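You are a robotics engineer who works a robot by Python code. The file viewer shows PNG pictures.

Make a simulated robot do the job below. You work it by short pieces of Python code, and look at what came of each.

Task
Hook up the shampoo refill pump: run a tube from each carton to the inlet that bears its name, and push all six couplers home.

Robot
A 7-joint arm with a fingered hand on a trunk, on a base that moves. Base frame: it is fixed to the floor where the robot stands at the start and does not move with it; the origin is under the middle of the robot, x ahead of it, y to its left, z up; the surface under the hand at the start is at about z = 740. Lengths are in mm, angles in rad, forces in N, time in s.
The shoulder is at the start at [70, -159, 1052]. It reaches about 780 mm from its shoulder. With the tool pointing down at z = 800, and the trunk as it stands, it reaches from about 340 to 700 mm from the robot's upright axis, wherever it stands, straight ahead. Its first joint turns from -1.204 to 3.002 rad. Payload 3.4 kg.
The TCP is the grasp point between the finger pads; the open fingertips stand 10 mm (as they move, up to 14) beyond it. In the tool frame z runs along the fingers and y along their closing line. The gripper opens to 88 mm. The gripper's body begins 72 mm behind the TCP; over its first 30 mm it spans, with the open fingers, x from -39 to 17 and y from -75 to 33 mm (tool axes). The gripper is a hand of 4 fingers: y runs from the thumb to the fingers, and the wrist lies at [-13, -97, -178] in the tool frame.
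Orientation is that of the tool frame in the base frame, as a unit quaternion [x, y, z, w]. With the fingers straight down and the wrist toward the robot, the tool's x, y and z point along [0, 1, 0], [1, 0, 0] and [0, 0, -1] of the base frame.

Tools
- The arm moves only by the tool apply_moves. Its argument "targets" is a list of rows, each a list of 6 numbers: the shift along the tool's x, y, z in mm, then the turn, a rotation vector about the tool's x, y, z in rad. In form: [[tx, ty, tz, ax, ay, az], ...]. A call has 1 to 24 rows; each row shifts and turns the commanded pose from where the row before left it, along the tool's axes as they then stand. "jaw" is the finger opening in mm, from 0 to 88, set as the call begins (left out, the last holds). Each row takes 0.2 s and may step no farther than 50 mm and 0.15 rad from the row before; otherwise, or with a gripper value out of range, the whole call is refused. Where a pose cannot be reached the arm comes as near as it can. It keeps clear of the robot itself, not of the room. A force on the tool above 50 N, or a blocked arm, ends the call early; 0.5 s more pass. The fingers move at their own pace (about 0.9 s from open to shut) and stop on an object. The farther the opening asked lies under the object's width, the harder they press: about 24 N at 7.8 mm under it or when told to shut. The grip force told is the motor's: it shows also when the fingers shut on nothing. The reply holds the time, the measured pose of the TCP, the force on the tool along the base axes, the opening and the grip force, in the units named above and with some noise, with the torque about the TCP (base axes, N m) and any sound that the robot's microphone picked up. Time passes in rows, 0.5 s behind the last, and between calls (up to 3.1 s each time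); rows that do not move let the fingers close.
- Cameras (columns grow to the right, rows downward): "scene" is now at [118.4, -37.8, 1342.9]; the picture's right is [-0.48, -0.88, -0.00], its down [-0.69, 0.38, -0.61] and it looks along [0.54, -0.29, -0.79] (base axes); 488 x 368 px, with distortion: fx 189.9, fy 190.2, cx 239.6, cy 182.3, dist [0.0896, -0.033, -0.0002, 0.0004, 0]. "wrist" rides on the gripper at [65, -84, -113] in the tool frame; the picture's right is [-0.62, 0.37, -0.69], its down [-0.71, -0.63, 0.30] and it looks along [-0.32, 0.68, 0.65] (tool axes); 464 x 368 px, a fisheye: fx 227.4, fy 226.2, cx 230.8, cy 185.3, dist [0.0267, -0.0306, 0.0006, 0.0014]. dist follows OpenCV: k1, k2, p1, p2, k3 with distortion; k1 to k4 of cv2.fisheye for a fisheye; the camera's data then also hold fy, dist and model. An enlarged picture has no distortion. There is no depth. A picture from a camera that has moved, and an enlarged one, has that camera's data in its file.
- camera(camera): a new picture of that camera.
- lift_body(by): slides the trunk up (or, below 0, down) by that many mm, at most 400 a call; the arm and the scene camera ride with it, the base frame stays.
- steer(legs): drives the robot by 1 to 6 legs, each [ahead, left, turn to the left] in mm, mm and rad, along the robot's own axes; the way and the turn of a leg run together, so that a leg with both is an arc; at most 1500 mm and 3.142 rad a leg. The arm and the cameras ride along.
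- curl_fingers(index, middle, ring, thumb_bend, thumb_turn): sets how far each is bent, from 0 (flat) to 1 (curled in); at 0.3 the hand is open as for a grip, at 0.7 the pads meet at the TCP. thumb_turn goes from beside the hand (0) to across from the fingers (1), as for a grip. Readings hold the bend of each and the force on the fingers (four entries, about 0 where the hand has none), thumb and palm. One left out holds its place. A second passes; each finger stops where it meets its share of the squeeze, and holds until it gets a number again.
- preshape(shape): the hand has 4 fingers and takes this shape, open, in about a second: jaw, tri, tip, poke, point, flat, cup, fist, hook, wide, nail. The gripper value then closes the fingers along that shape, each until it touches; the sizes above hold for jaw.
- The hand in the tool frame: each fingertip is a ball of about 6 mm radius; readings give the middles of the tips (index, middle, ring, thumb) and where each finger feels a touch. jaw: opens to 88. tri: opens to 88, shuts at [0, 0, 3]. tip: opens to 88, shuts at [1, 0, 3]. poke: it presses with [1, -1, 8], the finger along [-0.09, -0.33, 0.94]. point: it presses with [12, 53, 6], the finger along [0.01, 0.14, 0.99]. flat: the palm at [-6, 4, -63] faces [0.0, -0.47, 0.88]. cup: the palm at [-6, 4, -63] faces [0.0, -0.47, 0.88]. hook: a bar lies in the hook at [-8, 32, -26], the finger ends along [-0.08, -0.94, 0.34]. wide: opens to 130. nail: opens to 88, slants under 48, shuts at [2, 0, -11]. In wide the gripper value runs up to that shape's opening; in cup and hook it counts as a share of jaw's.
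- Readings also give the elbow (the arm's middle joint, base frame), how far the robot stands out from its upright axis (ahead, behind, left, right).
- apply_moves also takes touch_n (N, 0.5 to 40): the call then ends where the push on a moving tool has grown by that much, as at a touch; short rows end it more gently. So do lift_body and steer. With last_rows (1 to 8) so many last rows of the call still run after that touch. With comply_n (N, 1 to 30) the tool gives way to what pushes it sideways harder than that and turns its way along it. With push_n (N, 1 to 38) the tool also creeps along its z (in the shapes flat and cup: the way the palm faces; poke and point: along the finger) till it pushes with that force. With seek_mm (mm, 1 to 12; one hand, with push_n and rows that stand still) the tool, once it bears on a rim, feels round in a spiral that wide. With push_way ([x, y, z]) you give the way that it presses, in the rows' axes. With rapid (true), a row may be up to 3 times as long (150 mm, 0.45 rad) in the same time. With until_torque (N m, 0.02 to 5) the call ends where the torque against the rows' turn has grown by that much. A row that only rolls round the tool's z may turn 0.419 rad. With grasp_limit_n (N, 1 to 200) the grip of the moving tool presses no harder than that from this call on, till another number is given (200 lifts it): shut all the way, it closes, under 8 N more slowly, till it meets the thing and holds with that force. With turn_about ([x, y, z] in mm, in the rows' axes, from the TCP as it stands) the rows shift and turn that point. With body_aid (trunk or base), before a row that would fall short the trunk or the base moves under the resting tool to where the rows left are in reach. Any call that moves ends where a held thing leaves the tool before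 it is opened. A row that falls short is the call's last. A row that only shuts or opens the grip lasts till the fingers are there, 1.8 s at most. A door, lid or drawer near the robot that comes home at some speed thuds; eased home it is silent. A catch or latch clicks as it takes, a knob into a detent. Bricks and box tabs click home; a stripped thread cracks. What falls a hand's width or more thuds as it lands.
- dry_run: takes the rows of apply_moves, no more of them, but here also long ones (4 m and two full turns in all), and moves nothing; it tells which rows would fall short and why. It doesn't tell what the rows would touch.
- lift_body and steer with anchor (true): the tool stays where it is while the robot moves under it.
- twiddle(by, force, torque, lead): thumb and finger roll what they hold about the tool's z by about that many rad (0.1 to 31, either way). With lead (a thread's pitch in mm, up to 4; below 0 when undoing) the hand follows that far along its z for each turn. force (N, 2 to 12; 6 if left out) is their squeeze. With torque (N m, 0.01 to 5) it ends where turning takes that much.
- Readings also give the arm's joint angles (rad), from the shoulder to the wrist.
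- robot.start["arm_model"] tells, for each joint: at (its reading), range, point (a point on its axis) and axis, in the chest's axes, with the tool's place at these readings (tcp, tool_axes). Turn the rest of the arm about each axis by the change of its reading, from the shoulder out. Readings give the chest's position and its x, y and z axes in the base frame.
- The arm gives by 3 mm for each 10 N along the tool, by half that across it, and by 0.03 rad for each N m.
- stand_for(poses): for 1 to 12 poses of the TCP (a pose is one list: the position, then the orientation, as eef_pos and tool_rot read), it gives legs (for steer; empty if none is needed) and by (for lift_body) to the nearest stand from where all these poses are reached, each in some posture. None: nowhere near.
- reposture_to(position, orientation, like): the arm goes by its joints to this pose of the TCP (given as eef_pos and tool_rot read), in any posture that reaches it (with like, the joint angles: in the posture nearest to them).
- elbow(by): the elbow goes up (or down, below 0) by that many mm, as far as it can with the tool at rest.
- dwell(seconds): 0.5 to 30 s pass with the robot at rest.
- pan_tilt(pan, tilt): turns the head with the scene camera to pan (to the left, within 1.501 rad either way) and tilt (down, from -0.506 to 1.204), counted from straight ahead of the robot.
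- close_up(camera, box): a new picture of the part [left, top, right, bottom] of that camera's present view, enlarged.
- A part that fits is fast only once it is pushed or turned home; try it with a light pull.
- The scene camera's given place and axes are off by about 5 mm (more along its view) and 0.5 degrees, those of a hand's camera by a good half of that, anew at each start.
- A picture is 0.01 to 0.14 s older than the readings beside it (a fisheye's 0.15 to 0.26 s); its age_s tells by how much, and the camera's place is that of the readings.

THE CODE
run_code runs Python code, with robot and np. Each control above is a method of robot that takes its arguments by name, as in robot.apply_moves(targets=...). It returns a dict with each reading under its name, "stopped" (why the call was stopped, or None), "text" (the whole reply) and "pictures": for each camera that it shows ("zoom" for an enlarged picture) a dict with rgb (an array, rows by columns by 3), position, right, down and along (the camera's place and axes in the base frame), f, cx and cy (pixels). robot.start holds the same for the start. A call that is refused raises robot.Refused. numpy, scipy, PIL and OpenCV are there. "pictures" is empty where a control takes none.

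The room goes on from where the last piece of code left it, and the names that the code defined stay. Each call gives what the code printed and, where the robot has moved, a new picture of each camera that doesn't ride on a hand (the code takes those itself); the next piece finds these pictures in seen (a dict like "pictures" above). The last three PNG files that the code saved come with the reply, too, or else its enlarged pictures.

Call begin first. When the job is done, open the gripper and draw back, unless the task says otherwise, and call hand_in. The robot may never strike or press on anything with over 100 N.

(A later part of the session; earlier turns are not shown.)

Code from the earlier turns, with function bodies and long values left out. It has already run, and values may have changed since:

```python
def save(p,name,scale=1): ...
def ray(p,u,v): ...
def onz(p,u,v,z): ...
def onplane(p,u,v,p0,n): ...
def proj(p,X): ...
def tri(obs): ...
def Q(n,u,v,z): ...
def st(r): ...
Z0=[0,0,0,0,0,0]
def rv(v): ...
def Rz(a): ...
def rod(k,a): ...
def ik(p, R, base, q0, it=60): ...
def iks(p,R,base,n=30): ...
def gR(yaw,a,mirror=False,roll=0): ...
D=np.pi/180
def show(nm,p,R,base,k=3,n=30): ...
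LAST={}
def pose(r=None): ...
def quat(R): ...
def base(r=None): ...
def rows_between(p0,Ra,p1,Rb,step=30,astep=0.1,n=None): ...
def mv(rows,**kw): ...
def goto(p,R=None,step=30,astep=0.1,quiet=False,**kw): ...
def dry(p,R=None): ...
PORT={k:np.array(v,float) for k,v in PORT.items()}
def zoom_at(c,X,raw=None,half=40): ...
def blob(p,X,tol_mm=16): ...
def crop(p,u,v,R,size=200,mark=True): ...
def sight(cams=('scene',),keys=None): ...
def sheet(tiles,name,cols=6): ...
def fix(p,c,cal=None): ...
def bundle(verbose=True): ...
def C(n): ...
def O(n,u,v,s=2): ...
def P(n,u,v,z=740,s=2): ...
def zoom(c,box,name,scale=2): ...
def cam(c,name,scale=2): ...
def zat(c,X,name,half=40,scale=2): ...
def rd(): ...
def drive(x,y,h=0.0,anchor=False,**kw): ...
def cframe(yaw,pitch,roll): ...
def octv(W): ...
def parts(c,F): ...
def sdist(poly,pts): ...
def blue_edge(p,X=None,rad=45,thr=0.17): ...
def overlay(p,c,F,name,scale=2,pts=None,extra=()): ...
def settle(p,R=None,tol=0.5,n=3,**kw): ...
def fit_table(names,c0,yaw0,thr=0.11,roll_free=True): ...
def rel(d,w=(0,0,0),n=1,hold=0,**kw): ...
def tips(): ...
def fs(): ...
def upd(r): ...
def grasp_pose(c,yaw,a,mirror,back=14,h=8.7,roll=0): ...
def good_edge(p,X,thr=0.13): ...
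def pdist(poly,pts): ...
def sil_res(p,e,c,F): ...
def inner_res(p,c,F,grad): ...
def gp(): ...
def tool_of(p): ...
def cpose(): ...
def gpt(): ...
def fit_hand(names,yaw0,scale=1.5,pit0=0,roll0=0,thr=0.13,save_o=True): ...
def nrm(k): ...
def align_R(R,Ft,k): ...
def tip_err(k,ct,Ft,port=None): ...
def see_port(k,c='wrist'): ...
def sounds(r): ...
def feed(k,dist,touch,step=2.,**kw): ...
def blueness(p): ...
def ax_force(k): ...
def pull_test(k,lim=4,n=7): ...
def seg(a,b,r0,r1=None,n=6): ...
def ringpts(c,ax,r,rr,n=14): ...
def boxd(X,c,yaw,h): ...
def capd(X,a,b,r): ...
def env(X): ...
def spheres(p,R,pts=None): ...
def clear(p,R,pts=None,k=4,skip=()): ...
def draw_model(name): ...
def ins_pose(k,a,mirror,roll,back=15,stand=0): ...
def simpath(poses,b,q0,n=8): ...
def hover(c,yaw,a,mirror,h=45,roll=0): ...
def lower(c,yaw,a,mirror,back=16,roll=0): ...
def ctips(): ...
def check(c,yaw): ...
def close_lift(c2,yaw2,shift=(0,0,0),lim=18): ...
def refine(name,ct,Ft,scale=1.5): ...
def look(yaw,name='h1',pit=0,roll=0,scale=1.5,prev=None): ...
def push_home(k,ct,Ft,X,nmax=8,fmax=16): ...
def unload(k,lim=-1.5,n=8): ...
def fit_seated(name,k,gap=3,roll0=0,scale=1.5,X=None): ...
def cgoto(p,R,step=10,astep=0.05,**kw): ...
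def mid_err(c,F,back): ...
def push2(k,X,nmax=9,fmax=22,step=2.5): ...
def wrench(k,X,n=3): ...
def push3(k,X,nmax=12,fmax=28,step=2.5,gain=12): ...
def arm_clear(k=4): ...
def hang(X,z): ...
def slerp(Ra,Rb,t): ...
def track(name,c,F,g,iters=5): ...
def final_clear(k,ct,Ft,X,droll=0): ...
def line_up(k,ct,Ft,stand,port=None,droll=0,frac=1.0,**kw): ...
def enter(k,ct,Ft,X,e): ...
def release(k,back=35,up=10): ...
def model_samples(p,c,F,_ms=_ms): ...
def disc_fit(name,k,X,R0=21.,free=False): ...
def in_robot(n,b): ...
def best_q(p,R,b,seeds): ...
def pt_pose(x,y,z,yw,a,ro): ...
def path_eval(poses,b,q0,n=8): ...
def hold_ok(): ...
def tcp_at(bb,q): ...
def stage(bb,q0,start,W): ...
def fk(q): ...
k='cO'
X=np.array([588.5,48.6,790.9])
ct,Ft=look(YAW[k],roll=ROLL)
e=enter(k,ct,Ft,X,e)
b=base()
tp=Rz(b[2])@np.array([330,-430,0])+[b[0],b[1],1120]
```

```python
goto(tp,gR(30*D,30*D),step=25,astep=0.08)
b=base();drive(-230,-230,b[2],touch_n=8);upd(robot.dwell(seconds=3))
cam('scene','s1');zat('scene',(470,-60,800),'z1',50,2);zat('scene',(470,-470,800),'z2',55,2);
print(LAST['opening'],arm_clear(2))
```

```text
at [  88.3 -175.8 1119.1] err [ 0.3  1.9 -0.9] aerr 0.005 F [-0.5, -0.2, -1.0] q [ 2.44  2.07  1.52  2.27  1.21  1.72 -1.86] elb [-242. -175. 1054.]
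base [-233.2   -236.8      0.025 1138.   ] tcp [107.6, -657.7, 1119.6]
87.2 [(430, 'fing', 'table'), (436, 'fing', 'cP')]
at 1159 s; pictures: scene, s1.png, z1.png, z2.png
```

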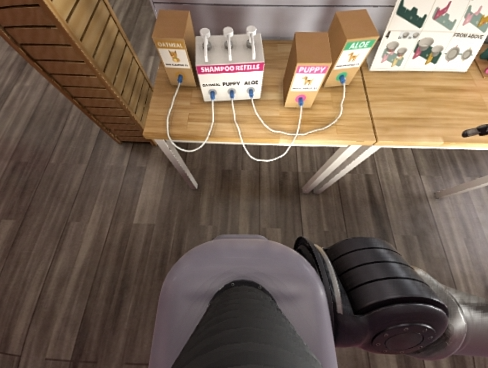

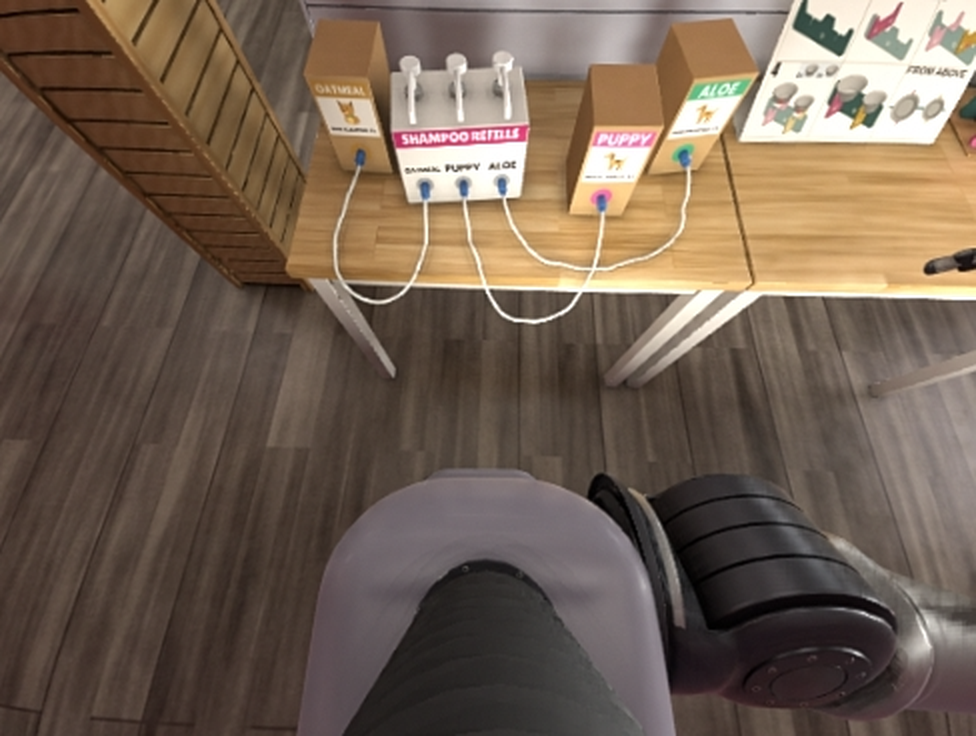

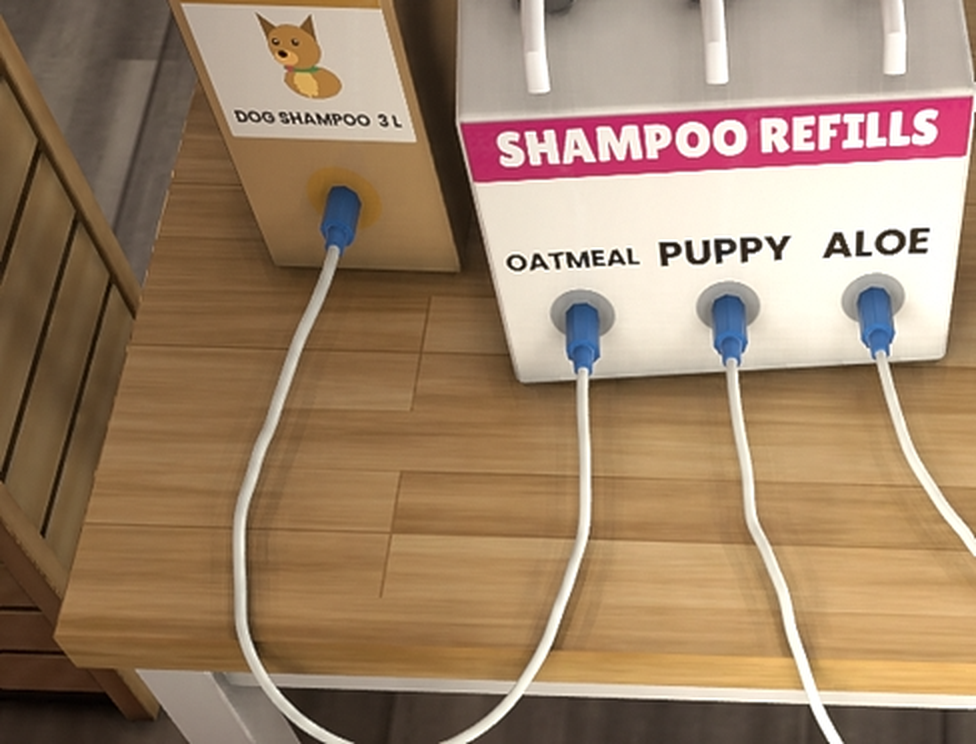

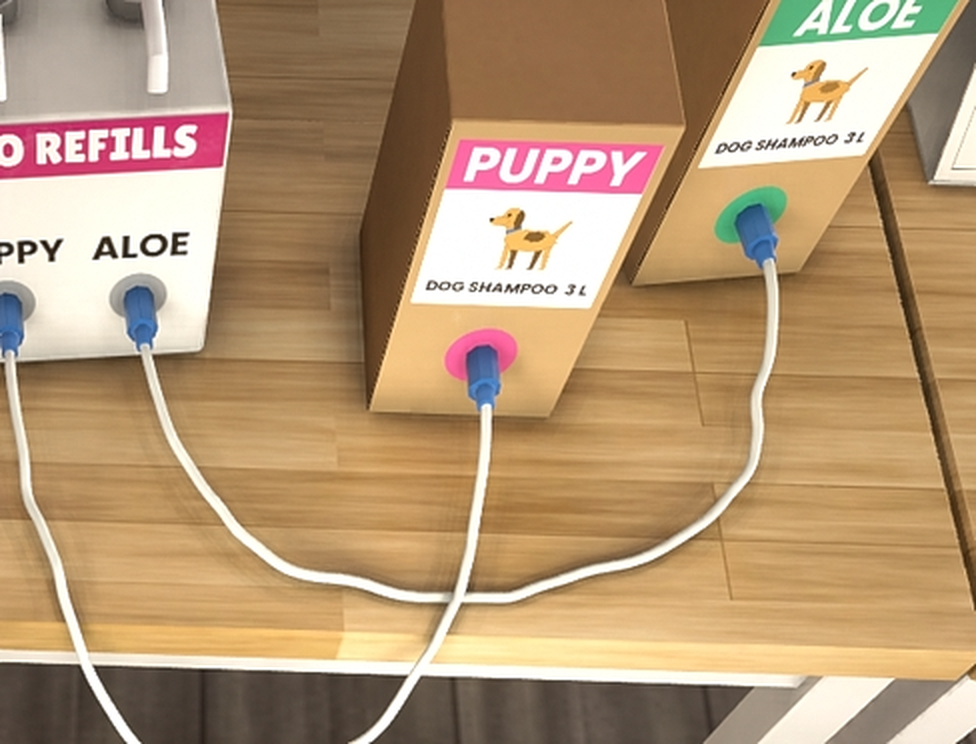

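```python
from PIL import Image
ims=[]
for k_ in ('cO','pO','pP','pA','cP','cA'):
    p_=zat('scene',PORT[k_]-15*nrm(k_),'f_'+k_,12,1)
    im=Image.fromarray(np.asarray(p_['rgb']).astype('uint8'));w_,h_=im.size;s_=min(w_,h_)
    ims.append(im.crop(((w_-s_)//2,(h_-s_)//2,(w_+s_)//2,(h_+s_)//2)).resize((330,330),Image.LANCZOS))
    import os;os.remove('f_'+k_+'.png')
sh=Image.new('RGB',(990,660))
for i,im in enumerate(ims): sh.paste(im,(330*(i%3),330*(i//3)))
sh.save('final.png')
```

```text
at 1159 s; pictures: final.png
```

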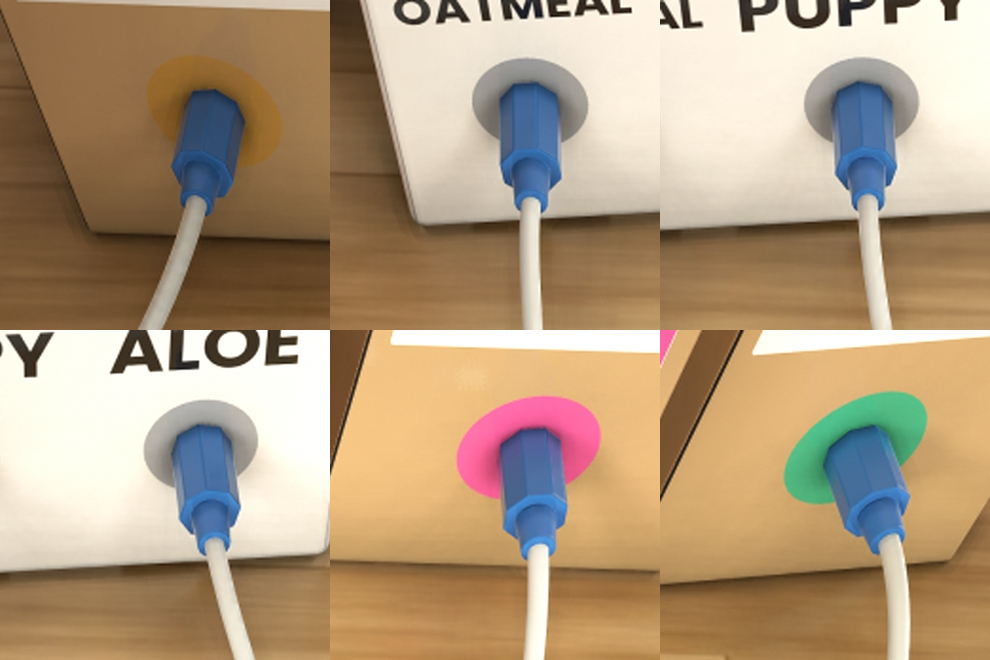

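Request:
hand_in()

```text
Handed in.
```

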